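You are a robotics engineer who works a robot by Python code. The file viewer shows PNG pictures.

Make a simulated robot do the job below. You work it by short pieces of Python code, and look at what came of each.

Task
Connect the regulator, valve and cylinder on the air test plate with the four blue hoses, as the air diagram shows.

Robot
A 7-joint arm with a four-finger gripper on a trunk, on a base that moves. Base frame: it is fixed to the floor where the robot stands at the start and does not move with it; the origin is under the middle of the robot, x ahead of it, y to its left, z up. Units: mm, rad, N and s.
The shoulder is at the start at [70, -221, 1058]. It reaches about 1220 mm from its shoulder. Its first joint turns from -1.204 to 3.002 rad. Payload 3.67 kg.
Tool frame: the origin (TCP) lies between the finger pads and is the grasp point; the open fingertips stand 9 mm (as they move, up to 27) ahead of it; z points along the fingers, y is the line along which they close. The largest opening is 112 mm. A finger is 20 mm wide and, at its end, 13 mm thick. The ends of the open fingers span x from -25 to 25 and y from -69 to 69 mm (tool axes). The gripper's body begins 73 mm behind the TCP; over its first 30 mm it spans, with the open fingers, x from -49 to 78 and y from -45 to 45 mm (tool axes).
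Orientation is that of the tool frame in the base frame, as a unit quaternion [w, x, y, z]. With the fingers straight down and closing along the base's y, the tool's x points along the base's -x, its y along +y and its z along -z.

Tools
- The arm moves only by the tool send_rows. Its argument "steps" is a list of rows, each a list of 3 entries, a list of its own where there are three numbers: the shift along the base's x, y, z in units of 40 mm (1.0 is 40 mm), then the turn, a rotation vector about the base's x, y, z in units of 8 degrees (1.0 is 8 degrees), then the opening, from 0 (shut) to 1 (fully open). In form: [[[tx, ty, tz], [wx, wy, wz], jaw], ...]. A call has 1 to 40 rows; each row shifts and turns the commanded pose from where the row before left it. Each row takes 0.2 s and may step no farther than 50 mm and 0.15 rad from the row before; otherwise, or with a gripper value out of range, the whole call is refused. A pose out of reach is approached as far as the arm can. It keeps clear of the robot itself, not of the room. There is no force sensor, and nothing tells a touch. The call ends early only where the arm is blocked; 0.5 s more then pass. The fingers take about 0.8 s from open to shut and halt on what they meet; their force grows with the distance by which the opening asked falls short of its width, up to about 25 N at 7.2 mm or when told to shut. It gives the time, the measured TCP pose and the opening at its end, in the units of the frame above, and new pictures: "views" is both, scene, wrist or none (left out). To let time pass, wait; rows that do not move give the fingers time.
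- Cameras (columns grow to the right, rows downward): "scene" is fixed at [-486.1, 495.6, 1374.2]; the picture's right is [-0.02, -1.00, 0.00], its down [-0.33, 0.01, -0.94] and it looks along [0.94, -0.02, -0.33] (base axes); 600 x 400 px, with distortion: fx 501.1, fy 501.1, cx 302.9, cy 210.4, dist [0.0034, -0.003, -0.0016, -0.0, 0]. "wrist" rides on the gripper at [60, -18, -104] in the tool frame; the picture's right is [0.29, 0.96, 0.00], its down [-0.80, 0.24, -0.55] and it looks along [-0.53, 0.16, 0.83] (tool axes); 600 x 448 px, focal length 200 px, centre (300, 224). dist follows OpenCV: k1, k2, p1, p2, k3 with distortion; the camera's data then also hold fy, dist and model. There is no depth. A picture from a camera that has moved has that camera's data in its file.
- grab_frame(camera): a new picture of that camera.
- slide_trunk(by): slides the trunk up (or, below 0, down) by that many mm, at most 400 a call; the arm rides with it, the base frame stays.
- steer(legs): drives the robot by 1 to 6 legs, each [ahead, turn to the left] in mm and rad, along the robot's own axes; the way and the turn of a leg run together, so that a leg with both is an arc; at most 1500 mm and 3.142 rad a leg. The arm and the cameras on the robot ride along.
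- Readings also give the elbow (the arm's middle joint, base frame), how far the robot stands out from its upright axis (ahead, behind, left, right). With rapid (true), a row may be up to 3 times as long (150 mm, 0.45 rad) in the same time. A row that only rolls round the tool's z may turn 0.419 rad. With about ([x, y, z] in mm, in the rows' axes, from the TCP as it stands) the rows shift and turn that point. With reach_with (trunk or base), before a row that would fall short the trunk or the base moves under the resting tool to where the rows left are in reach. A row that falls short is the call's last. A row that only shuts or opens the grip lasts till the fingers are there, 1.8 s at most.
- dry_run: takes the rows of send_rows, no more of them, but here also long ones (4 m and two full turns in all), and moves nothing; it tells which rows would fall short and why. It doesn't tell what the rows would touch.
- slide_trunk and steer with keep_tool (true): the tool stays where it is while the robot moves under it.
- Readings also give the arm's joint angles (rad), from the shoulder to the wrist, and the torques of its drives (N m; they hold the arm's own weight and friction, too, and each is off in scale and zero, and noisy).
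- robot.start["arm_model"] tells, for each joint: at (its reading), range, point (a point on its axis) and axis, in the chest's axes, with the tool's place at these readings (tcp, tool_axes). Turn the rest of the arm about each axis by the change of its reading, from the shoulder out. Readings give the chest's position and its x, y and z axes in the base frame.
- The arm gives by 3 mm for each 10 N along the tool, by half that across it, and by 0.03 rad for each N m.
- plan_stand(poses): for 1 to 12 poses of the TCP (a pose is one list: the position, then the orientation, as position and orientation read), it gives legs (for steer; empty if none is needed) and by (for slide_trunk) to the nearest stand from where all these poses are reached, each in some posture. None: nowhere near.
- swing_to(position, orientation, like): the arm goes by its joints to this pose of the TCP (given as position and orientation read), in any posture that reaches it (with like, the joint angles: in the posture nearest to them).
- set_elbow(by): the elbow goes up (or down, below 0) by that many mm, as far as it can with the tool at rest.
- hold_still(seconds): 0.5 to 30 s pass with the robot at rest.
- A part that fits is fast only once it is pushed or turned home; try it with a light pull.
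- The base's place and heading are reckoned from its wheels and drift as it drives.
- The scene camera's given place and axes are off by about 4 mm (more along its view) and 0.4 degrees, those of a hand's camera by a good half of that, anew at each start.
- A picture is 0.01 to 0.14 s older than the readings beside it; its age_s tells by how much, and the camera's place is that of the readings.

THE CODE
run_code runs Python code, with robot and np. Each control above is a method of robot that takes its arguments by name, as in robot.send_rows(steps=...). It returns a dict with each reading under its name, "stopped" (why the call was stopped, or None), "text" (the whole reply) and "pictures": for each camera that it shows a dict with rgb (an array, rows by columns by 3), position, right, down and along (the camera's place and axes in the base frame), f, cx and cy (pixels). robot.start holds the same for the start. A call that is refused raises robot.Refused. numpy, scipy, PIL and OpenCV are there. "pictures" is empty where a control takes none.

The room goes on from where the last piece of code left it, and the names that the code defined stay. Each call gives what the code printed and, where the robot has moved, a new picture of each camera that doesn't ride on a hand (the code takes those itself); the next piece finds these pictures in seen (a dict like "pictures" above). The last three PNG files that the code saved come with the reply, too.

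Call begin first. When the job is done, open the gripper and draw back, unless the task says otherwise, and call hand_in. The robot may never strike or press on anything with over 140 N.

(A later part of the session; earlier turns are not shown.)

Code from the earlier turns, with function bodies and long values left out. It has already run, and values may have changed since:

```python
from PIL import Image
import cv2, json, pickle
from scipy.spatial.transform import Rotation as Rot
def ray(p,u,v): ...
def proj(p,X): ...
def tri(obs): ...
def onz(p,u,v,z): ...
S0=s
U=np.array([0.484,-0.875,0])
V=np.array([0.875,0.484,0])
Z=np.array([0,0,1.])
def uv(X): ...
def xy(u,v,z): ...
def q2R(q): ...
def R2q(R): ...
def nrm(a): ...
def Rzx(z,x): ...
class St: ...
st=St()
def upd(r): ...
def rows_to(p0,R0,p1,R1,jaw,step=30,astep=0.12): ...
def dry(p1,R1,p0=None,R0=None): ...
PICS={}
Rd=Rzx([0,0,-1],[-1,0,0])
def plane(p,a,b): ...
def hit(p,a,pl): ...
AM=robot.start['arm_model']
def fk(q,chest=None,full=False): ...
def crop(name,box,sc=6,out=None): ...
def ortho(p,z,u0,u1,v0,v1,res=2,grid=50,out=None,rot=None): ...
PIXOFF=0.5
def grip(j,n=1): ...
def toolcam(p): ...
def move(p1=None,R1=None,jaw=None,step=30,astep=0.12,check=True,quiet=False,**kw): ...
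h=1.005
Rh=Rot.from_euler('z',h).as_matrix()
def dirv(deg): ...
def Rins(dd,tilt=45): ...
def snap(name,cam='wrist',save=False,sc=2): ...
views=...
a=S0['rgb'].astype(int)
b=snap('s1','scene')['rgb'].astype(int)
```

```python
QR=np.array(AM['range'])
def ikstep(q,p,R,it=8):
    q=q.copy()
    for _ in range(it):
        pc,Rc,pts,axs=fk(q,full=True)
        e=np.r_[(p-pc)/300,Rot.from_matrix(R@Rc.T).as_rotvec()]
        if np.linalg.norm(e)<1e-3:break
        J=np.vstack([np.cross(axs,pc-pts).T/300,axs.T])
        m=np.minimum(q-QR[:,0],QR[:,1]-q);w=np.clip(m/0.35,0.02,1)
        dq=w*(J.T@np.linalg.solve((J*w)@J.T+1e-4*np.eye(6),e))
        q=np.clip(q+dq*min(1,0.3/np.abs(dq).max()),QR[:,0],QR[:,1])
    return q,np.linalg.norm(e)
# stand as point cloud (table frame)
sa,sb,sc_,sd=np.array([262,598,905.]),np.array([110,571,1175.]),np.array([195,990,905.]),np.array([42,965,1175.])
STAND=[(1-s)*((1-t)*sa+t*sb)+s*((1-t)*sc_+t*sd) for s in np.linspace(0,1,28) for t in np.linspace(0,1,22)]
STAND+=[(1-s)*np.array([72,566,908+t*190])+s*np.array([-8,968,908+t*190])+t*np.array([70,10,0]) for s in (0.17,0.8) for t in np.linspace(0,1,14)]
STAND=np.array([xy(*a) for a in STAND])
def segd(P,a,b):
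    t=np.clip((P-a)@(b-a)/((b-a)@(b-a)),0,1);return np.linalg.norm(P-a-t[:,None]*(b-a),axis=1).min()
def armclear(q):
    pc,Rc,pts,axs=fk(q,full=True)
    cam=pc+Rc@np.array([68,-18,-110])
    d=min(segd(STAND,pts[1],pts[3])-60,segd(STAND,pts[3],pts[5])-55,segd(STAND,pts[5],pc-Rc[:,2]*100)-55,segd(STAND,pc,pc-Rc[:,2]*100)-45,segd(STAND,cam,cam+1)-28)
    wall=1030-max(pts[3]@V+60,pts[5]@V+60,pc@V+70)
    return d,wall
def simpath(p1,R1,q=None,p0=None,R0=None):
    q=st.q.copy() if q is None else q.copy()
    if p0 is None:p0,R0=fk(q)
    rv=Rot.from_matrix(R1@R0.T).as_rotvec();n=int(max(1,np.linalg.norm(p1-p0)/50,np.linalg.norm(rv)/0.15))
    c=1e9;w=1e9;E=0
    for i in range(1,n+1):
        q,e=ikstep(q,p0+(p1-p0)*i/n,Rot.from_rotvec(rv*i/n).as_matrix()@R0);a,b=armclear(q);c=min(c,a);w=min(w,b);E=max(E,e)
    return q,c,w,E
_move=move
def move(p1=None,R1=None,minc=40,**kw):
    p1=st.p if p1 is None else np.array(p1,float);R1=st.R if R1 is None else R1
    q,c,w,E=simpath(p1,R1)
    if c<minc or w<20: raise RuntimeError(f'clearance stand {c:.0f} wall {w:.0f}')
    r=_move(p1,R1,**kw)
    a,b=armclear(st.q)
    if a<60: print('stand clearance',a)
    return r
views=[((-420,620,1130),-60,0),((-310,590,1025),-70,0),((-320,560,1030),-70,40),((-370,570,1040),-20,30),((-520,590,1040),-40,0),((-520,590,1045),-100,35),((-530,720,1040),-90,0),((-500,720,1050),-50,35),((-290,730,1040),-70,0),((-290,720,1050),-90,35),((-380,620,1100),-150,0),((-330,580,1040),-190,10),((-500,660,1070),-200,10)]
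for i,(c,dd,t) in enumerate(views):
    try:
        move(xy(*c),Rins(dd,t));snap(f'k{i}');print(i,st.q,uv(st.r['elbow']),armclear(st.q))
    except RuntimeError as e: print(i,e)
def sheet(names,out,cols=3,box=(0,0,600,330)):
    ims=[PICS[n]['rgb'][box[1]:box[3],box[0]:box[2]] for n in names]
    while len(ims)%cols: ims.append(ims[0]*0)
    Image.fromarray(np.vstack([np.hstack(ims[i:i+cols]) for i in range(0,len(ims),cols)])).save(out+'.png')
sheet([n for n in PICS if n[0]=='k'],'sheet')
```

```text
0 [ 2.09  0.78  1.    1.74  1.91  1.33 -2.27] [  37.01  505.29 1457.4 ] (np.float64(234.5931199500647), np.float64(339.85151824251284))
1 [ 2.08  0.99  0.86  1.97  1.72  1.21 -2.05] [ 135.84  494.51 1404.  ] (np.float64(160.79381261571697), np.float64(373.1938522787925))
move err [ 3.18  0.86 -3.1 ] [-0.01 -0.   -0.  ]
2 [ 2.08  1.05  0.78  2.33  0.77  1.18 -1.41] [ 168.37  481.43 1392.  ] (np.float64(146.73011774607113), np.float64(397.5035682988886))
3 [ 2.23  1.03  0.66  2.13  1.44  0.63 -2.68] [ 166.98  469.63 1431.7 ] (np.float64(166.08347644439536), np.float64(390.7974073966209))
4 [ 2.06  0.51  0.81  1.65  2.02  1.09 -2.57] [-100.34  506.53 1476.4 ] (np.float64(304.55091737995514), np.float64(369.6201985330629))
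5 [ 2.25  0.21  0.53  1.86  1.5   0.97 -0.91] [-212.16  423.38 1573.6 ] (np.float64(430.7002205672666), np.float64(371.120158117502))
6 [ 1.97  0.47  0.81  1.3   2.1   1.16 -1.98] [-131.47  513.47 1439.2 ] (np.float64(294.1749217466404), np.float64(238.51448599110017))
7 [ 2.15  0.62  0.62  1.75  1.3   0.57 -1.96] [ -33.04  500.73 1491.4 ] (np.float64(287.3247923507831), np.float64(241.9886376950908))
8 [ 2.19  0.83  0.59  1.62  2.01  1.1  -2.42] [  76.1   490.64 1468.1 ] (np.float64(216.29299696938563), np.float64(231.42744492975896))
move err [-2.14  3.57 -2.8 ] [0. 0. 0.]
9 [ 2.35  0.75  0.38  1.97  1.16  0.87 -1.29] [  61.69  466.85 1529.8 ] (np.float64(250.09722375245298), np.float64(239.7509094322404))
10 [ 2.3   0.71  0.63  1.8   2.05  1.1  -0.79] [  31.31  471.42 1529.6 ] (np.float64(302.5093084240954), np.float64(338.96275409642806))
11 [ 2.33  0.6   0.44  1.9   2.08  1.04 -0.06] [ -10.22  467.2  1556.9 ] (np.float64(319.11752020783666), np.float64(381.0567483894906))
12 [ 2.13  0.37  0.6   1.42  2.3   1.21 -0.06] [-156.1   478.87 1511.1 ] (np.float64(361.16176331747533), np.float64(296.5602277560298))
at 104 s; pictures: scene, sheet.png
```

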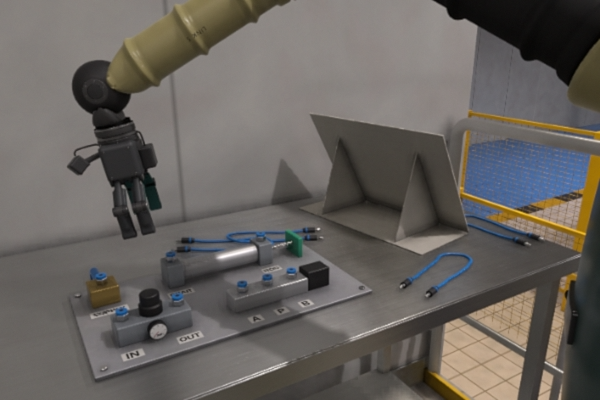

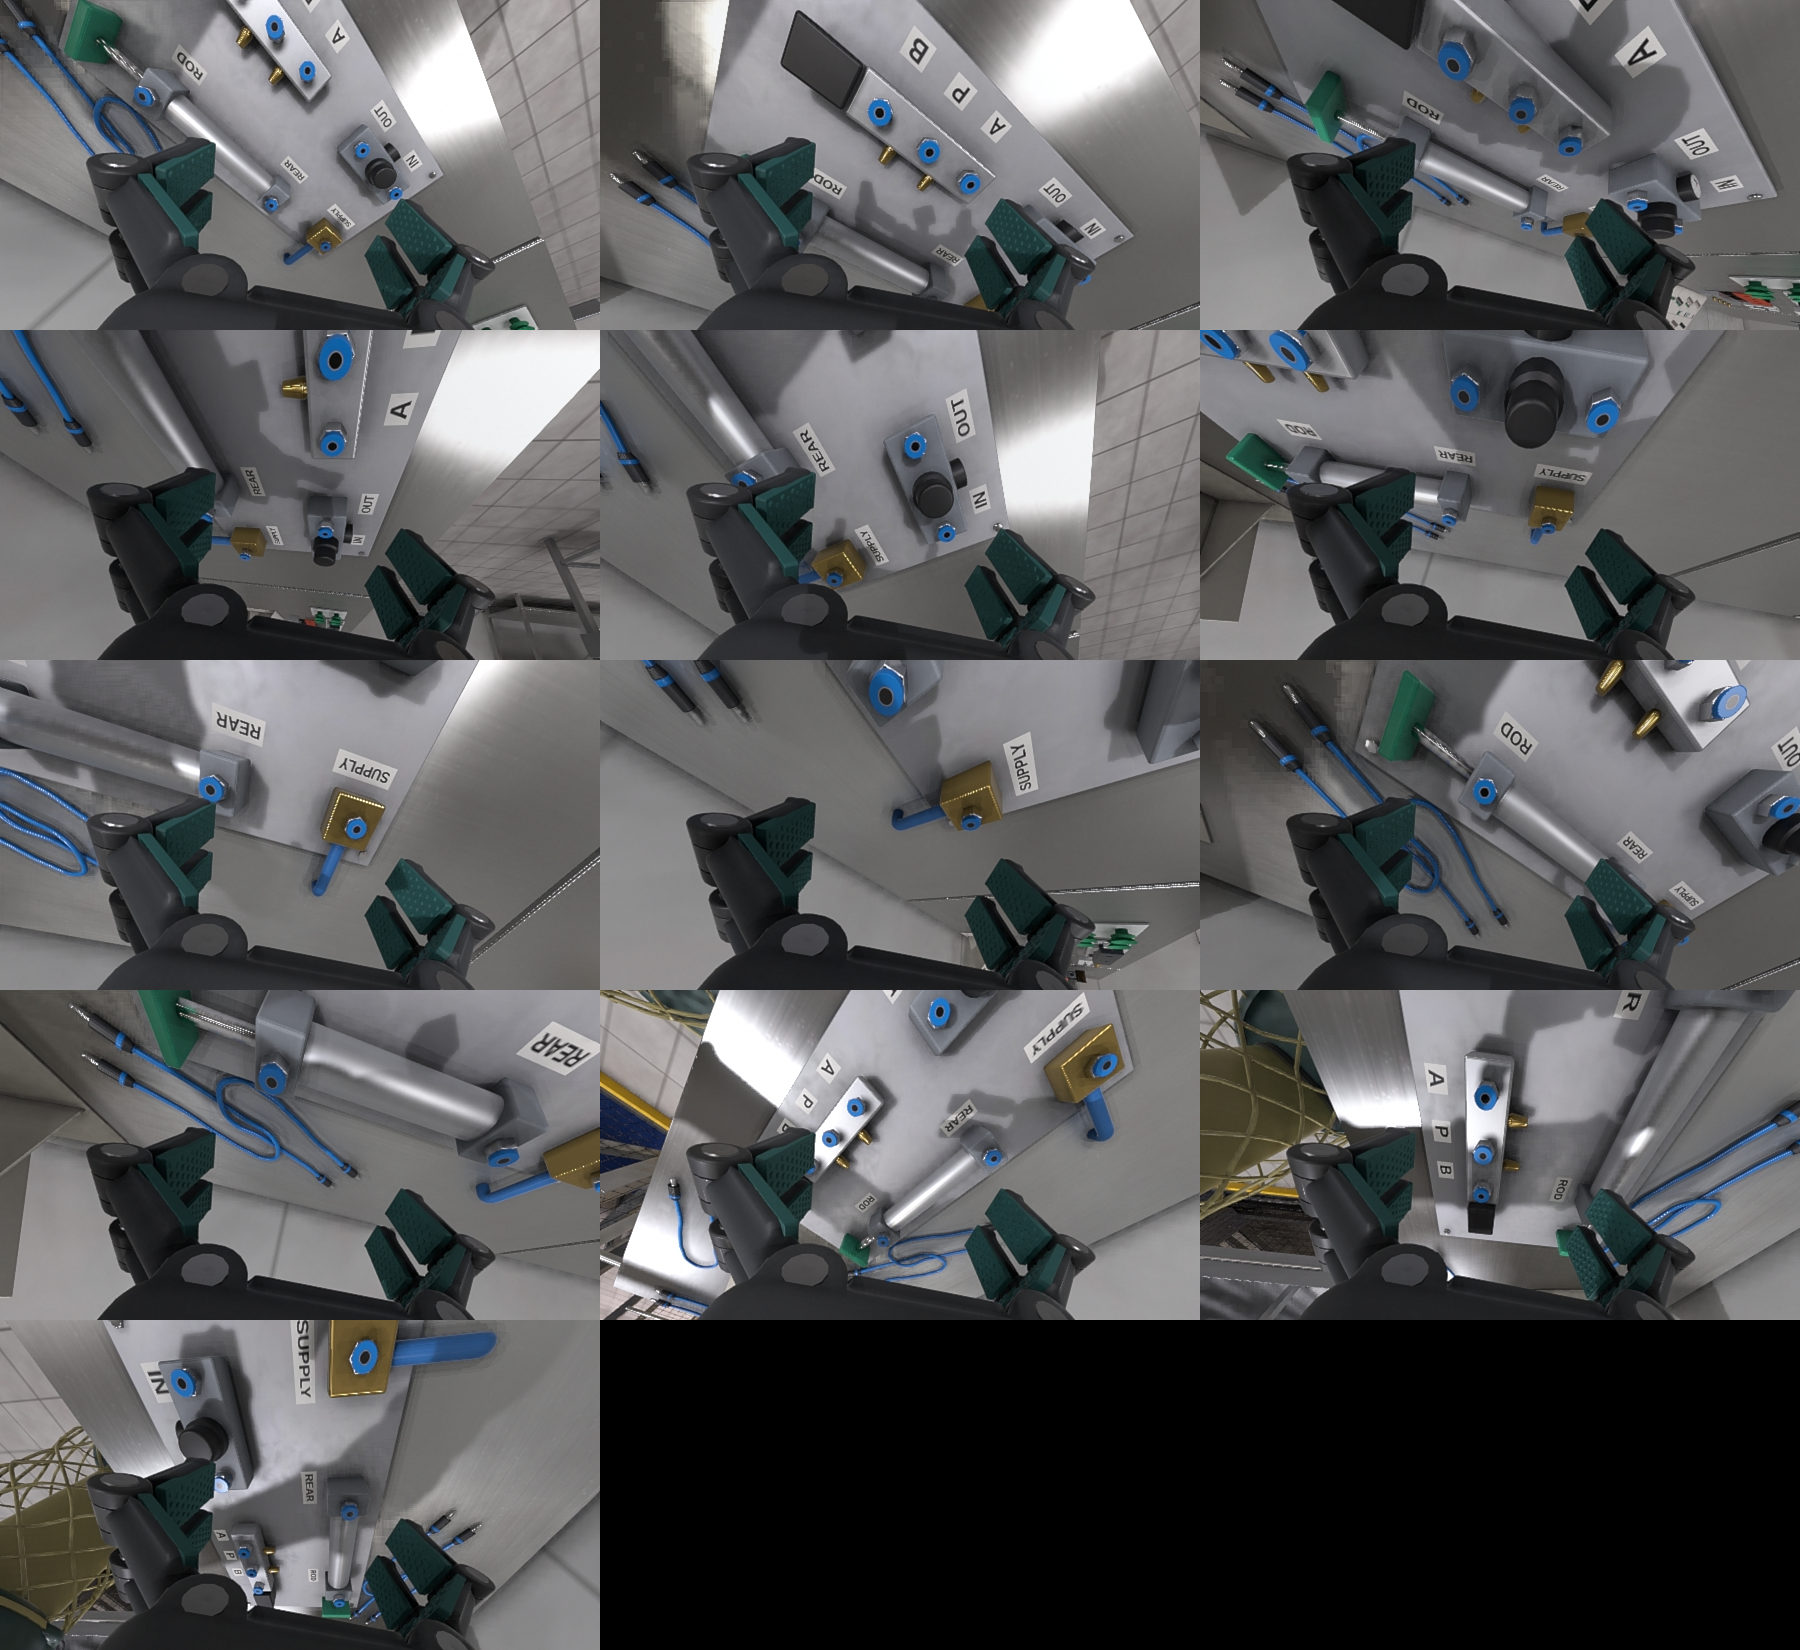

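```python
man={'P':[('k0',275,27),('k1',329,152),('k2',322,110),('k10',230,149)],'A':[('k0',307,71),('k1',370,184),('k2',370,147),('k10',256,117)],'B':[('k1',279,112),('k2',254,61),('k11',281,205)],
'OUT':[('k0',362,150),('k4',315,116),('k5',263,66),('k10',340,22)],'IN':[('k0',396,194),('k4',346,204),('k5',403,86),('k12',182,63)],
'SUPPLY':[('k0',326,246),('k6',356,169),('k10',506,75),('k12',365,37)],'REAR':[('k0',271,204),('k6',210,129),('k10',393,167),('k12',350,192)],'ROD':[('k0',145,97),('k8',285,132),('k9',272,92),('k10',283,251)]}
PORT={}
for k,v in man.items():
    X,e=tri([(PICS[n],a+.5,b+.5) for n,a,b in v]);PORT[k]=X;print(k,uv(X),e)
lab={'lB':[('k1',317,50),('k11',245,179)],'lA':[('k1',396,126),('k11',236,88),('k3',401,79)],'lREAR':[('k6',240,65),('k10',359,127),('k0',293,169)],'lSUP':[('k6',364,110),('k10',456,40),('k0',342,216)]}
for k,v in lab.items():
    X,e=tri([(PICS[n],a+.5,b+.5) for n,a,b in v]);print(k,uv(X),e)
ortho('k0',912,-660,-100,470,790,res=2.5,out='or1')
ortho('c0',912,-660,-100,470,790,res=2.5,out='or2')
```

```text
P [-318.03  556.62  950.91] [1.95, 0.95, 1.04, 3.22]
A [-368.48  556.16  951.77] [1.37, 1.52, 1.14, 3.06]
B [-266.88  558.1   951.17] [2.12, 1.61, 2.88]
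OUT [-482.5   560.23  958.88] [1.52, 1.23, 0.77, 2.13]
IN [-572.85  558.78  957.4 ] [2.27, 0.49, 1.04, 3.56]
SUPPLY [-579.04  703.95  960.4 ] [3.19, 1.4, 0.71, 3.65]
REAR [-450.3   706.65  969.7 ] [1.92, 1.41, 0.93, 3.21]
ROD [-259.04  707.87  970.02] [1.53, 0.61, 1.02, 2.0]
lB [-265.54  505.61  905.86] [2.13, 2.13]
lA [-366.57  503.48  906.08] [2.36, 3.16, 0.85]
lREAR [-450.94  658.77  904.58] [1.9, 2.54, 2.24]
lSUP [-579.23  656.15  909.69] [0.44, 2.8, 3.1]
at 104 s; pictures: or1.png, or2.png
```

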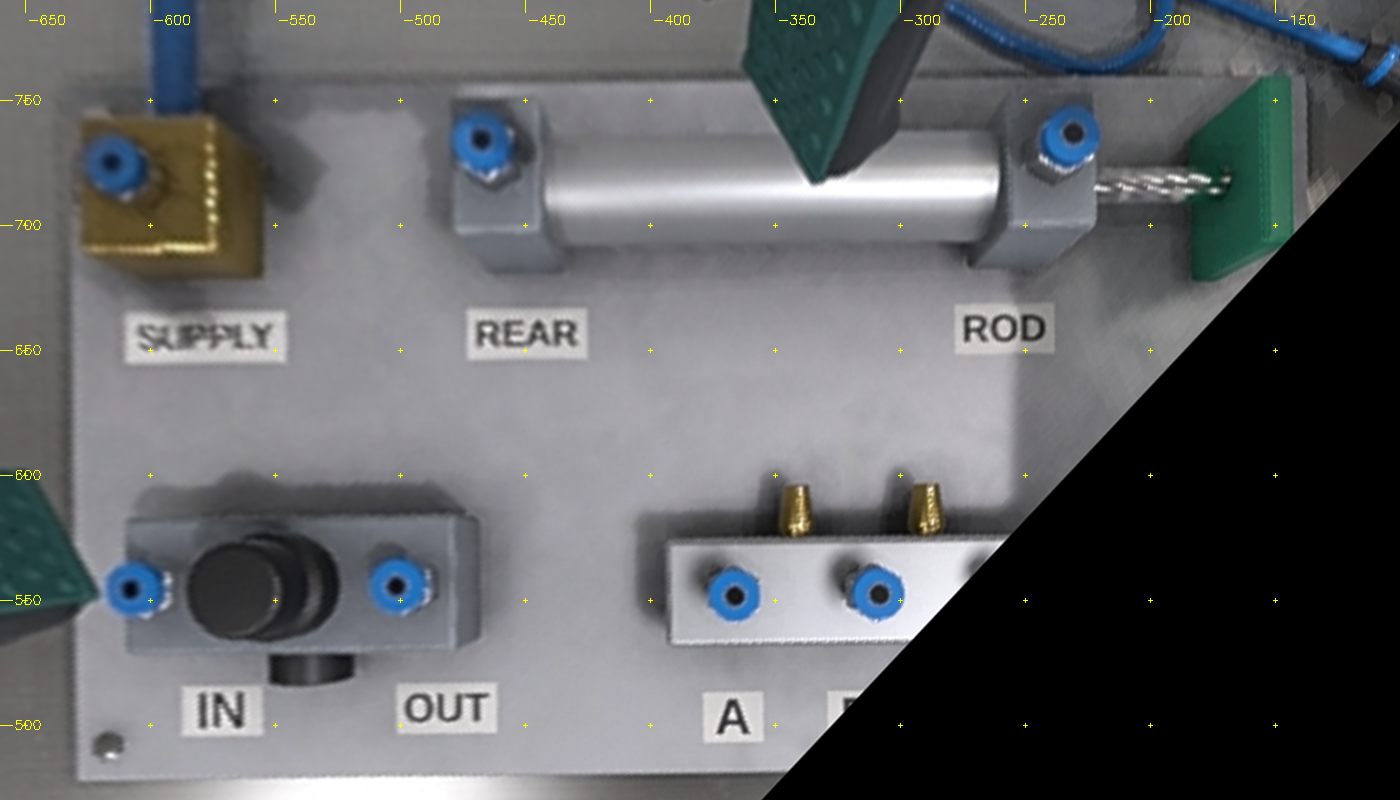

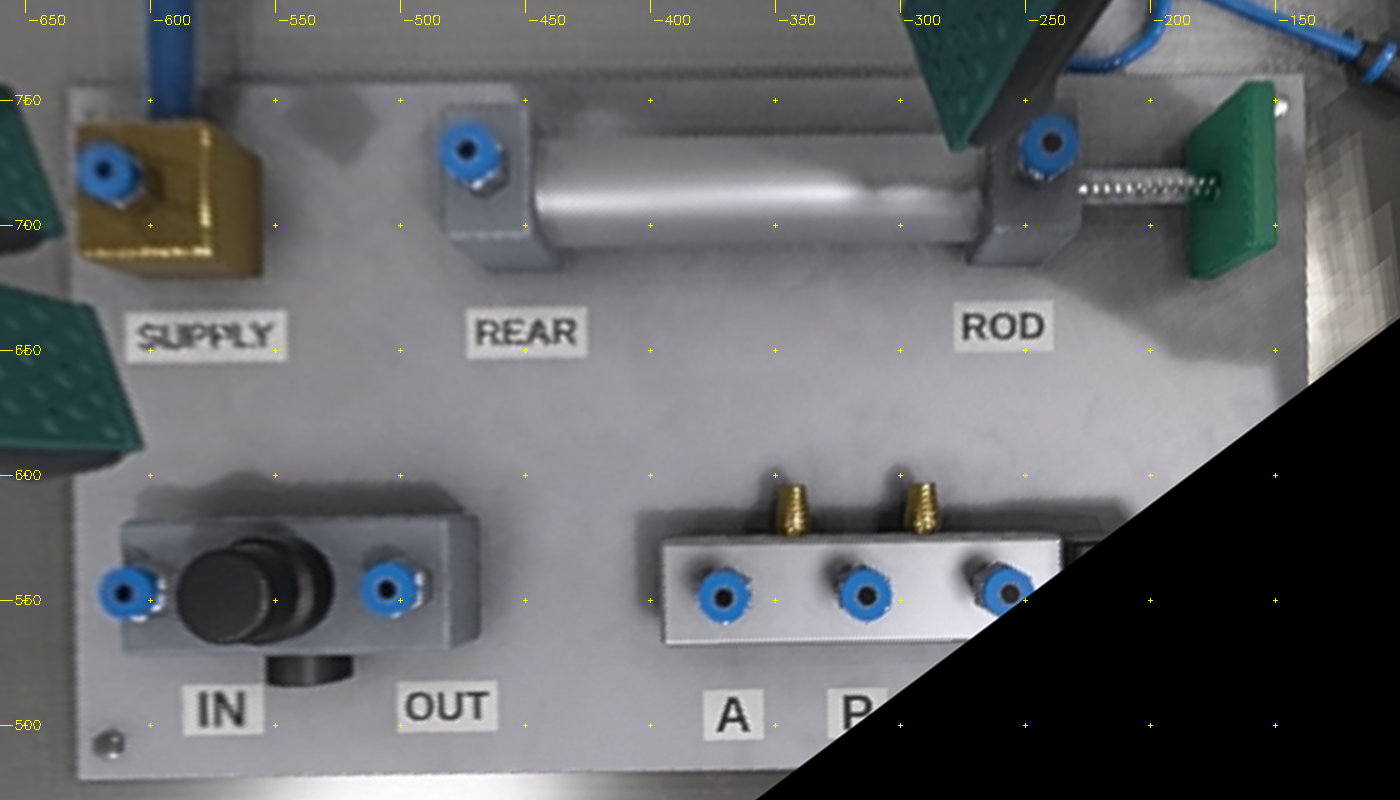

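```python
from scipy.optimize import least_squares
from scipy import ndimage as ndi
def patch(p,X,hu,hv,res=4):
    us=np.arange(-hu*res,hu*res+1)/res;vs=np.arange(hv*res,-hv*res-1,-1)/res
    uu,vv=np.meshgrid(us,vs);P=X+uu[...,None]*U+vv[...,None]*V
    if ((P-p['position'])@p['along']).min()<10: return None
    m=proj(p,P).astype(np.float32)-PIXOFF
    h,w=p['rgb'].shape[:2]
    c=m[m.shape[0]//2,m.shape[1]//2]
    if not(8<c[0]<w-8 and 8<c[1]<h-8):return None
    return cv2.remap(p['rgb'].astype(np.float32),m[...,0],m[...,1],cv2.INTER_CUBIC)
def peak(S):
    y,x=np.unravel_index(np.argmax(S),S.shape)
    if y in(0,S.shape[0]-1) or x in(0,S.shape[1]-1):return None
    dx=0.5*(S[y,x-1]-S[y,x+1])/(S[y,x-1]-2*S[y,x]+S[y,x+1]);dy=0.5*(S[y-1,x]-S[y+1,x])/(S[y-1,x]-2*S[y,x]+S[y+1,x])
    return x+dx-(S.shape[1]-1)/2,y+dy-(S.shape[0]-1)/2,S[y,x]
g=np.arange(-28,29)/4;rr=np.hypot(*np.meshgrid(g,g))
PT=ndi.gaussian_filter((rr>4.3).astype(np.float32),2.5);PM=(rr<=7).astype(np.float32)
def findport(p,X,sr=6):
    im=patch(p,X,7+sr,7+sr)
    if im is None:return None
    b=(im[...,2]-im[...,0]).astype(np.float32)
    S=np.nan_to_num(cv2.matchTemplate(b,PT,cv2.TM_CCOEFF_NORMED,mask=PM),nan=0,posinf=0,neginf=0)
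    k=peak(S)
    if k is None or k[2]<0.85:return None
    return proj(p,X+k[0]/4*U-k[1]/4*V),k[2]
LAB={'lIN':(-571,505,17,11),'lOUT':(-481,506,21,11),'lA':(-367,503,13,11),'lP':(-316.5,504,13,11),'lB':(-266,505,13,11),'lSUP':(-578,655,33,11),'lREAR':(-449.5,657,25,11),'lROD':(-259,658,21,11)}
ref={'lIN':'k4','lOUT':'k4','lA':'k1','lP':'k1','lB':'k1','lSUP':'k6','lREAR':'k6','lROD':'k8'}
FEAT=dict(PORT);TEMP={}
for k,(u,v,a,b) in LAB.items():
    FEAT[k]=xy(u,v,909);TEMP[k]=patch(PICS[ref[k]],FEAT[k],a+1,b+1).mean(2)
def findlab(p,k,X,sr=7):
    a,b=LAB[k][2:]
    im=patch(p,X,a+1+sr,b+1+sr)
    if im is None:return None
    r=peak(cv2.matchTemplate(im.mean(2),TEMP[k],cv2.TM_CCOEFF_NORMED))
    if r is None or r[2]<0.8:return None
    return proj(p,X+r[0]/4*U-r[1]/4*V),r[2]
def detect(p,sr=6):
    o={}
    for k,X in FEAT.items():
        r=findlab(p,k,X,sr) if k in LAB else findport(p,X,sr)
        if r is not None and np.linalg.norm(X-p['position'])<(330 if 'dist' not in p else 2000):o[k]=r[0]
    return o
names=[n for n in PICS if n[0] in'kc' and n[1:].isdigit()]
OBS={n:detect(PICS[n]) for n in names}
for n in names:print(n,list(OBS[n]))
def camR(p): return np.stack([p['right'],p['down'],p['along']],1)
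T=np.array([toolcam(PICS[n])['position'] for n in names]);print(T.mean(0),T.std(0))
Rm=Rot.from_matrix([camR(toolcam(PICS[n])) for n in names]);RC0=Rm.mean().as_matrix();print(np.round(RC0,4),(Rm*Rm.mean().inv()).as_rotvec().std(0)*1000)
D=np.array([PICS[n]['fk'][0]-PICS[n]['tp'] for n in names]);print(D.mean(0),D.std(0))
D=np.array([PICS[n]['fk'][1].T@(PICS[n]['position']-PICS[n]['fk'][0]) for n in names]);print(D.mean(0),D.std(0))
```

```text
c0 ['P', 'A', 'OUT', 'REAR', 'ROD']
c1 ['P', 'A', 'B', 'lOUT', 'lA', 'lP', 'lB', 'lREAR']
c2 ['P', 'A', 'OUT', 'IN', 'SUPPLY', 'REAR', 'lIN', 'lOUT', 'lREAR']
c3 ['SUPPLY', 'REAR', 'lSUP', 'lREAR']
c4 ['OUT', 'ROD', 'lREAR']
c5 ['P', 'A', 'B', 'lOUT', 'lA', 'lP', 'lROD']
c6 ['OUT', 'IN', 'lIN', 'lREAR']
k0 ['P', 'A', 'OUT', 'REAR', 'ROD']
k1 ['P', 'A', 'B', 'lOUT', 'lA', 'lP', 'lB']
k2 ['P', 'A', 'B', 'lOUT', 'lA', 'lROD']
k3 ['P', 'A', 'OUT', 'lOUT', 'lA', 'lREAR']
k4 ['OUT', 'IN', 'SUPPLY', 'lIN', 'lOUT', 'lSUP', 'lREAR']
k5 ['A', 'OUT', 'IN', 'lSUP']
k6 ['SUPPLY', 'REAR', 'lSUP', 'lREAR']
k7 ['SUPPLY', 'REAR', 'lSUP']
k8 ['A', 'OUT', 'ROD', 'lREAR', 'lROD']
k9 ['REAR', 'ROD']
k10 ['P', 'A', 'OUT', 'SUPPLY', 'REAR', 'ROD', 'lA', 'lP', 'lREAR']
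k11 ['P', 'A', 'B', 'lA', 'lB', 'lROD']
k12 ['A', 'OUT', 'IN', 'SUPPLY', 'REAR', 'lIN', 'lREAR']
[  60.52  -17.55 -105.33] [1.24 1.06 0.79]
[[ 0.29 -0.8  -0.53]
 [ 0.96  0.24  0.16]
 [-0.   -0.55  0.83]] [1.1  1.16 1.38]
[ 0.04 -0.27  0.32] [0.89 0.79 0.87]
[  60.63  -17.24 -105.  ] [1.49 0.64 0.66]
at 104 s; pictures: none, as the robot has not moved
```

```python
names=[n for n in names if len(OBS[n])>=3]
fk_=list(FEAT);nF=len(fk_);nI=len(names)
def rv2R(v):return Rot.from_rotvec(v).as_matrix()
TC0=np.array([60.5,-17.6,-105.2])
def unpack(x):
    return x[0:3],x[3:6],x[6],x[7:7+3*nF].reshape(-1,3),x[7+3*nF:].reshape(-1,6)
def res(x,detail=False):
    dt,dr,df,F,Pz=unpack(x);out=[];rep=[]
    Rc=RC0@rv2R(dr);tc=TC0+dt
    for i,n in enumerate(names):
        p=PICS[n];R=rv2R(Pz[i,3:])@p['tR'];t=p['tp']+Pz[i,:3]
        C=R@Rc;c=t+R@tc
        for k,o in OBS[n].items():
            d=C.T@(F[fk_.index(k)]-c);e=np.array([300,224])+(199.7+df)*d[:2]/d[2]-o
            out+=list(e/0.2);rep.append(e)
        out+=list(Pz[i,:3]/0.8)+list(Pz[i,3:]/0.003)
    out+=list(dt/3)+list(dr/0.006)+[df/0.5]
    zl=np.array([F[fk_.index(k),2] for k in LAB]);out+=list((zl-zl.mean())/0.2)
    if detail:return np.array(rep)
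    return np.array(out)
x0=np.r_[np.zeros(7),np.array([FEAT[k] for k in fk_]).ravel(),np.zeros(6*nI)]
sol=least_squares(res,x0,loss='soft_l1',x_scale='jac')
dt,dr,df,F,Pz=unpack(sol.x)
print(dt,dr*1000,df,'rep',res(sol.x,True).std(0),np.abs(res(sol.x,True)).max())
cov=np.linalg.inv(sol.jac.T@sol.jac);print(np.sqrt(np.diag(cov))[:7]*[1,1,1,1e3,1e3,1e3,1])
for k,X in zip(fk_,F):print(k,uv(X))
E2=[];E3=[]
for i,n in enumerate(names):
    p=PICS[n];R=rv2R(Pz[i,3:])@p['tR'];t=p['tp']+Pz[i,:3]
    e2=t+R@TC0-p['position'];e3=t-p['fk'][0];E2.append(e2);E3.append(e3)
    print(n,Pz[i,:3],Pz[i,3:]*1000,'cam',e2,'fk',e3)
print(Pz.std(0)*[1,1,1,1e3,1e3,1e3],np.std(E2,0),np.std(E3,0))
```

```text
[-0.78 -1.59  1.3 ] [ 1.03 -4.85 -0.15] -0.019766286176685063 rep [0.06 0.05] 0.3937676395308358
[0.46 0.42 0.95 1.37 1.62 1.45 0.27]
P [-315.58  558.27  954.61]
A [-365.44  557.76  954.59]
B [-265.69  558.83  954.6 ]
OUT [-480.17  561.61  959.47]
IN [-569.96  560.68  959.47]
SUPPLY [-576.39  705.18  959.41]
REAR [-447.8   706.56  972.45]
ROD [-256.33  708.54  972.8 ]
lIN [-568.78  508.02  908.6 ]
lOUT [-479.39  508.65  908.64]
lA [-365.23  506.46  908.58]
lP [-315.02  507.39  908.68]
lB [-264.81  508.31  908.6 ]
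lSUP [-573.69  657.03  908.62]
lREAR [-445.75  658.69  908.58]
lROD [-256.35  659.14  908.6 ]
c0 [0.34 0.21 0.26] [ 0.55 -0.48 -0.72] cam [-0.23  0.69 -0.56] fk [ 0.19  1.37 -0.09]
c1 [ 0.2 -0.6  0.7] [-0.53 -0.89 -1.25] cam [0.67 0.18 0.22] fk [ 0.49 -0.42 -0.73]
c2 [ 0.36 -0.21 -0.8 ] [-0.22 -0.14 -0.9 ] cam [1.6  0.73 0.65] fk [-0.85 -0.19 -0.11]
c3 [ 0.76 -0.61  0.48] [-0.29 -0.25 -1.13] cam [ 1.98 -0.62 -0.7 ] fk [-0.97 -0.59 -0.19]
c4 [-0.2  -0.53 -0.15] [-0.62 -0.57 -0.92] cam [-0.79 -1.04 -1.28] fk [-1.24 -1.11 -1.47]
c5 [ 0.23 -0.09 -0.9 ] [-1.2  -1.56  0.54] cam [-0.41 -0.07 -1.5 ] fk [ 0.66  0.39 -0.82]
c6 [ 0.52 -0.88  1.18] [-0.87  0.07 -0.51] cam [-0.68 -1.   -0.95] fk [-0.34 -0.18  0.31]
k0 [ 0.06 -0.22 -0.21] [0.26 0.21 0.2 ] cam [ 0.67  0.78 -1.46] fk [-0.54  0.53 -0.95]
k1 [-0.01  0.08 -0.36] [1.31 0.54 1.33] cam [0.78 1.05 0.12] fk [0.07 1.16 0.63]
k2 [-0.84 -0.01  0.71] [-0.45  0.13 -0.9 ] cam [ 0.91 -1.11 -0.35] fk [-0.34  0.41  0.4 ]
k3 [-0.75 -0.38 -0.  ] [-0.56 -0.4  -0.36] cam [-0.45 -1.68 -0.17] fk [-1.08  1.84  0.69]
k4 [-0.51 -0.33 -0.32] [0.25 1.14 0.52] cam [ 0.32 -0.28 -0.18] fk [ 0.07 -0.5  -0.25]
k5 [ 0.64  0.17 -0.18] [ 0.97 -0.38  1.25] cam [ 0.45 -0.7  -0.35] fk [ 0.66 -0.74 -1.65]
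k6 [-0.37  0.82 -0.77] [0.57 0.1  1.44] cam [ 2.08 -0.58 -0.09] fk [ 0.14 -0.35 -1.57]
k7 [-0.25  0.69  0.24] [ 0.4   0.19 -0.13] cam [-0.17 -1.78 -1.01] fk [-0.01  0.78  0.2 ]
k8 [ 0.1   1.03 -0.41] [-0.45 -0.67  1.23] cam [-0.34 -0.99  0.47] fk [0.33 0.03 0.74]
k10 [0.26 0.2  0.44] [ 1.35  0.63 -1.89] cam [1.53 0.32 0.95] fk [ 0.61  0.17 -0.28]
k11 [ 0.04  0.73 -0.38] [ 0.89  0.34 -0.01] cam [ 1.35 -0.37  0.55] fk [0.28 1.37 0.84]
k12 [-1.12  0.27  0.89] [-1.26 -0.13  0.33] cam [1.27 0.02 0.21] fk [ 1.49  1.13 -0.24]
[0.5  0.52 0.58 0.78 0.59 0.95] [0.89 0.81 0.71] [0.68 0.81 0.76]
at 104 s; pictures: none, as the robot has not moved
```

```python
RC=RC0@rv2R(dr);TC=TC0+dt;FW=199.7+df
for k,X in zip(fk_,F):FEAT[k]=X.copy()
for k in PORT:PORT[k]=FEAT[k]
def mkcam(p,t,R):
    q=dict(p);C=R@RC;q.update(position=t+R@TC,right=C[:,0],down=C[:,1],along=C[:,2],f=FW,tp=t,tR=R);return q
for i,n in enumerate(names):
    p=PICS[n];PICS[n+'r']=mkcam(p,p['tp']+Pz[i,:3],rv2R(Pz[i,3:])@p['tR'])
for k in LAB: TEMP[k]=patch(PICS[ref[k]+'r'],FEAT[k],LAB[k][2]+1,LAB[k][3]+1).mean(2)
def refine(p,verbose=True,use=True):
    R0=Rot.from_matrix([p['tR'],camR(p)@RC0.T]).mean().as_matrix()
    t0=0.5*p['tp']+0.23*(p['position']-R0@TC0)+0.27*p['fk'][0]
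    q=mkcam(p,t0,R0);o=detect(q,3) if use else {}
    if o:
        def f(x):
            c=mkcam(p,t0+x[:3],rv2R(x[3:])@R0)
            return np.r_[np.concatenate([(proj(c,FEAT[k])-v)/0.12 for k,v in o.items()]),x[:3]/0.5,x[3:]/0.0012]
        s=least_squares(f,np.zeros(6),loss='soft_l1',x_scale=[1,1,1,.002,.002,.002]);x=s.x
        q=mkcam(p,t0+x[:3],rv2R(x[3:])@R0)
        if verbose:print('refine',list(o),x[:3],x[3:]*1000,'maxres',np.abs(s.fun[:-6]).max()*.12)
    q['nf']=len(o)
    return q
def look(name,save=False,sc=2,verbose=False,use=True):
    p=snap(name,save=save,sc=sc);PICS[name+'_raw']=p;PICS[name]=refine(p,verbose,use);return PICS[name]
# scene camera
ims=[snap('s2','scene')['rgb'].astype(np.float32) for _ in range(1)]
ps=dict(PICS['s1']);o=detect(ps,12);print(list(o))
Cs0=camR(ps);u_,_,vt=np.linalg.svd(Cs0);Cs0=u_@vt
def mks(p,x):
    q=dict(p);C=rv2R(x[3:])@Cs0;q.update(position=np.array(S0['position'])+x[:3],right=C[:,0],down=C[:,1],along=C[:,2]);return q
f=lambda x:np.r_[np.concatenate([(proj(mks(ps,x),FEAT[k])-v)/0.2 for k,v in o.items()]),x[:3]/10,x[3:]/0.02]
s=least_squares(f,np.zeros(6),loss='soft_l1');XS=s.x;print(XS[:3],XS[3:]*1000,s.fun*.2)
move(xy(-300,800,1150),Rins(-90,0));look('b1',verbose=True)
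move(xy(-230,880,1030),Rins(-90,0));look('b2',verbose=True,save=True)
ortho('b2',906,-430,-20,730,960,res=3,out='or1')
```

```text
['lIN', 'lOUT', 'lA']
[ 6.63  0.58 -3.6 ] [ 5.92  3.13 -1.86] [ 0.02 -0.02 -0.    0.03 -0.02 -0.    0.13  0.01 -0.07  0.06  0.03 -0.02]
refine ['ROD'] [-0.34  0.09  0.  ] [ 0.09  0.3  -0.16] maxres 0.016402334785539097
at 110 s; pictures: scene, b2.png, or1.png
```

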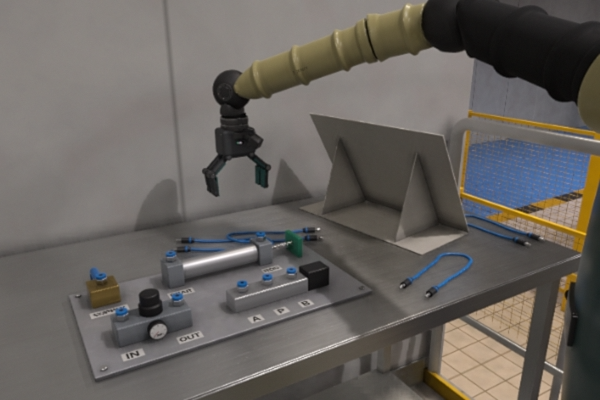

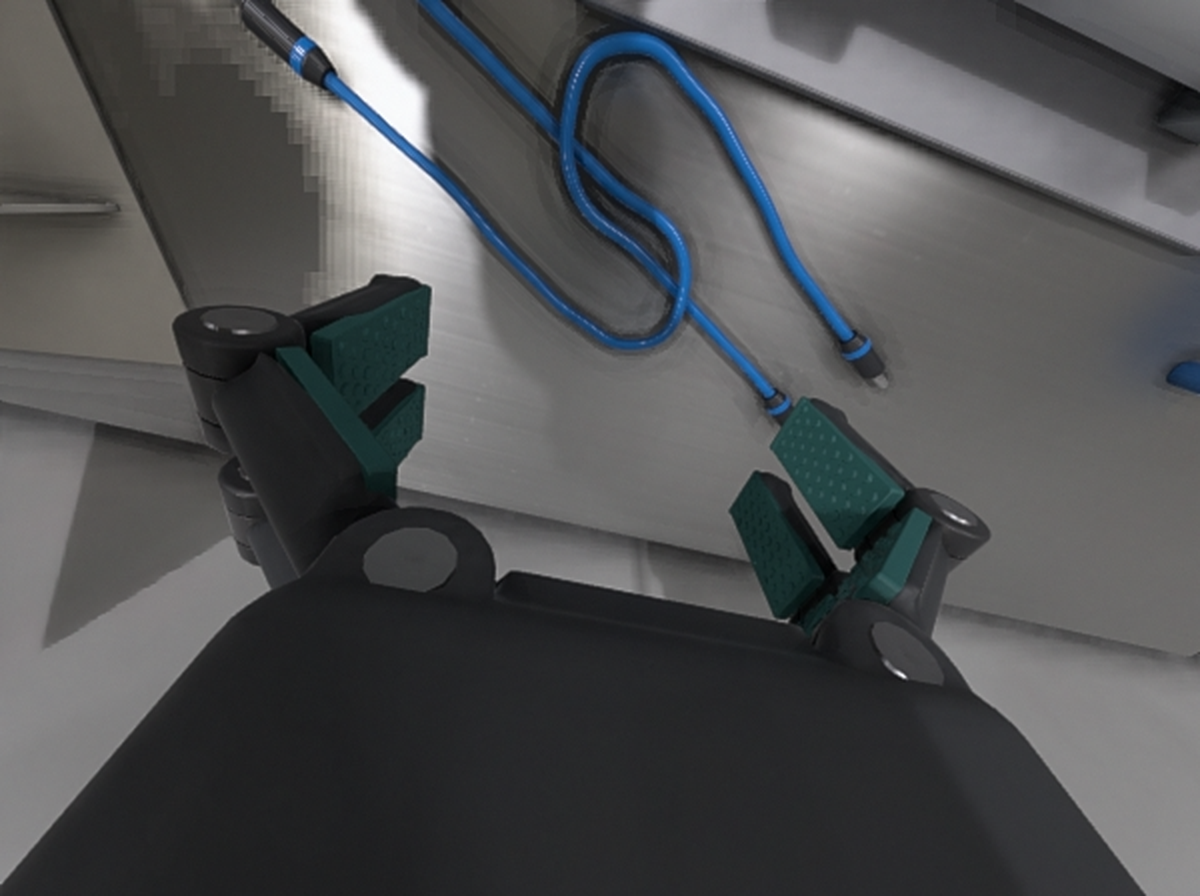

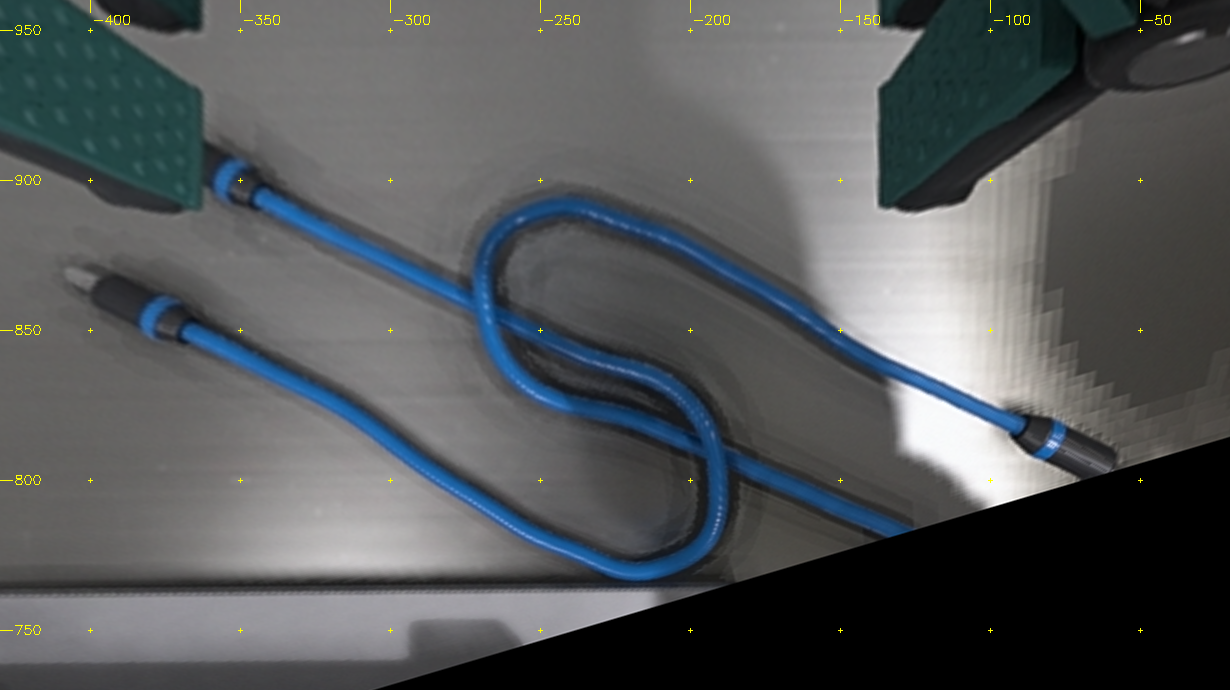

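```python
move(xy(-230,800,1130),Rins(-90,0))
move(xy(-100,520,1130),Rins(-130,0))
move(xy(-40,470,1080),Rins(-160,0));look('h1a',verbose=True);print(st.q,uv(st.r['elbow']))
def Rpick(adeg,phi=45):
    a=dirv(adeg);t=np.radians(phi);return Rzx(a*np.sin(t)-Z*np.cos(t),a*np.cos(t)+Z*np.sin(t))
move(xy(-60,450,970),Rins(-160,0));look('h1b',verbose=True);print(st.q,uv(st.r['elbow']))
ortho('h1a',909,-100,180,390,560,res=4,out='or1')
ortho('h1b',909,-100,20,390,510,res=8,grid=10,out='or2')
print(dry(xy(-20,430,990),Rpick(-162)),simpath(xy(-20,430,990),Rpick(-162)))
```

```text
[ 2.51  1.8   0.79  2.37  1.55  1.81 -0.69] [ 387.73  282.62 1192.3 ]
[ 2.4   1.76  0.59  2.39  1.36  1.57 -0.63] [ 388.    288.06 1201.8 ]
every row is in reach (array([ 2.44,  2.3 ,  0.83,  2.23,  1.85,  1.56, -1.11]), np.float64(40.34812432430388), np.float64(491.6951617699017), np.float64(0.00021945125944799709))
at 117 s; pictures: scene, or1.png, or2.png
```

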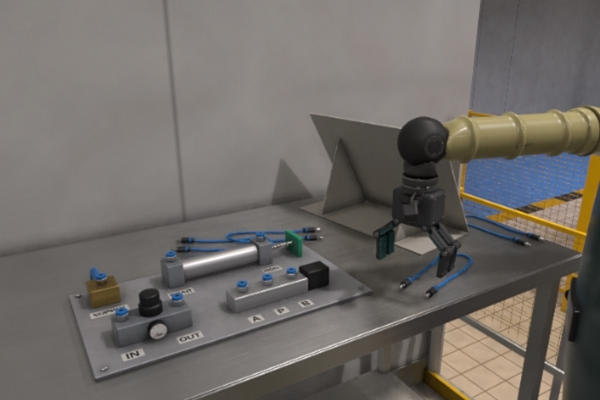

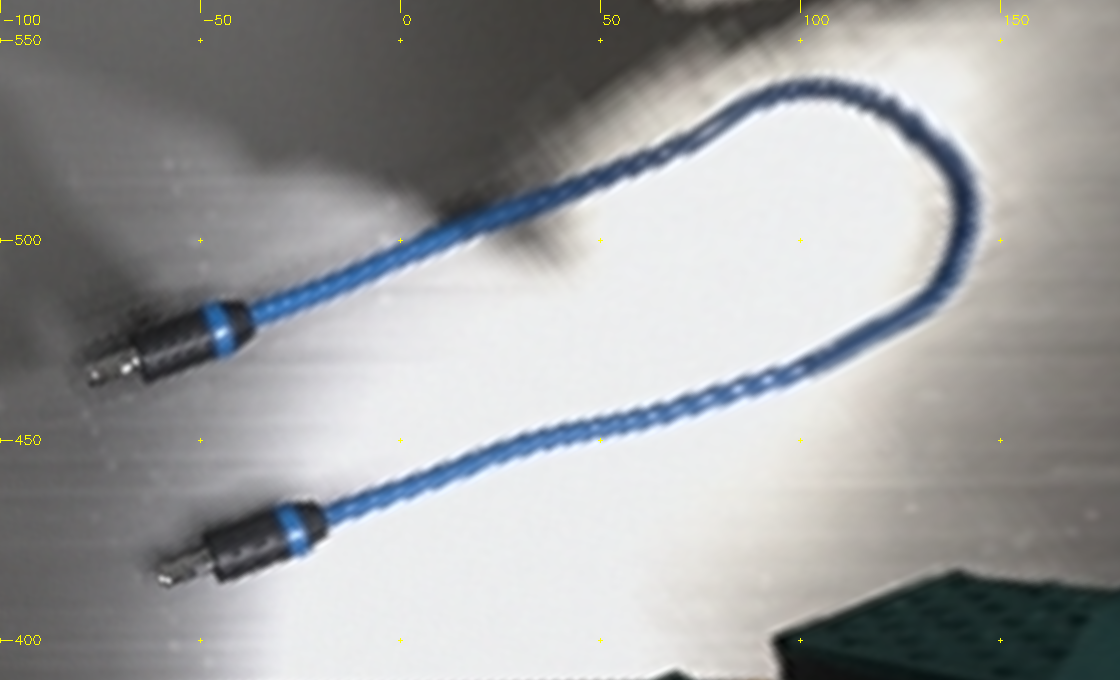

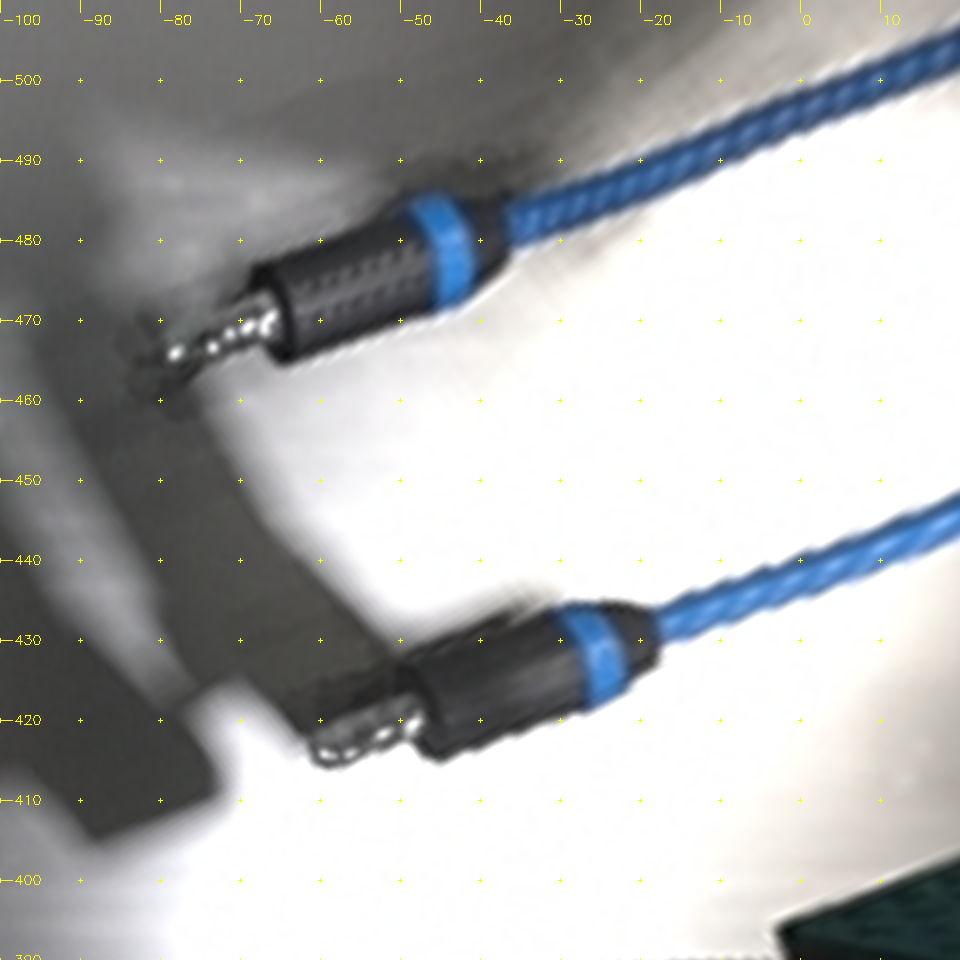

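```python
X=tri([(PICS['s1'],574.5,296.5),(PICS['h3a'],118,98.5)]);print('handle',uv(X[0]),X[1])
RAIL=np.array([xy(622,v,z) for v in np.arange(-400,1000,20) for z in (1100,1000,900,800)]+[X[0]])
_armclear=armclear
def armclear(q):
    d,w=_armclear(q);pc,Rc,pts,axs=fk(q,full=True)
    r=min(segd(RAIL,pts[1],pts[3]),segd(RAIL,pts[3],pts[5]))-85
    return min(d,r),w
CORN=np.array([-25,0,26.4])
def pickpose(front,adeg,zt,phi=50,back=17.5):
    R=Rpick(adeg,phi);c=np.array(front,float)-back*dirv(adeg);c[2]=zt
    return c-R@CORN,R
pp,R=pickpose(xy(-47.5,421,909),-162,903)
print(uv(pp),simpath(pp+40*Z,R),simpath(pp,R),dry(pp+40*Z,R))
upd(robot.set_elbow(by=80));print(st.q,uv(st.r['elbow']))
print(uv(pp),simpath(pp+40*Z,R),simpath(pp,R),dry(pp+40*Z,R))
```

```text
handle [809.2  621.8  569.36] [2.65, 2.65]
[-26.9  427.64 939.12] (array([ 2.45,  2.33,  0.8 ,  2.21,  1.9 ,  1.52, -1.15]), np.float64(40.976001303197165), np.float64(489.97217480343863), np.float64(0.00025706473818830713)) (array([ 2.43,  2.33,  0.74,  2.18,  1.86,  1.47, -1.22]), np.float64(46.74468893354587), np.float64(489.97136982045845), np.float64(0.00019621249641843522)) every row is in reach
[ 1.82  1.68  1.06  2.39  1.37  1.42 -0.6 ] [ 384.19  298.74 1272.6 ]
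[-26.9  427.64 939.12] (array([ 1.94,  2.07,  0.95,  2.19,  2.11,  1.12, -1.36]), np.float64(40.96371067110006), np.float64(489.96493969740266), np.float64(0.00014592468160545068)) (array([ 1.91,  2.04,  0.87,  2.16,  2.11,  1.05, -1.43]), np.float64(46.72963921442492), np.float64(489.9606754864892), np.float64(0.0002117076104322829)) every row is in reach
at 120 s; pictures: scene
```

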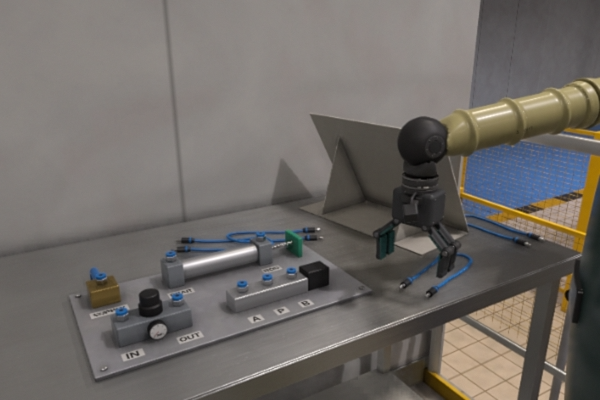

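```python
grip(0.3)
move(pp+45*Z,R,minc=30,step=20,astep=0.1);print(st.q,uv(st.r['elbow']))
move(pp+22*Z,R,minc=30,step=10)
look('h1c',save=True);print(uv(PICS['h1c']['tp']-pp))
ortho('h1c',909,-100,20,390,510,res=8,grid=10,out='or2')
```

```text
stand clearance 43.88109294327427
[ 1.98  2.09  0.94  2.2   2.09  1.15 -1.34] [ 443.55  112.9  1184.5 ]
stand clearance 41.979370579491786
[-1.1   0.67 21.95]
at 124 s; pictures: scene, h1c.png, or2.png
```

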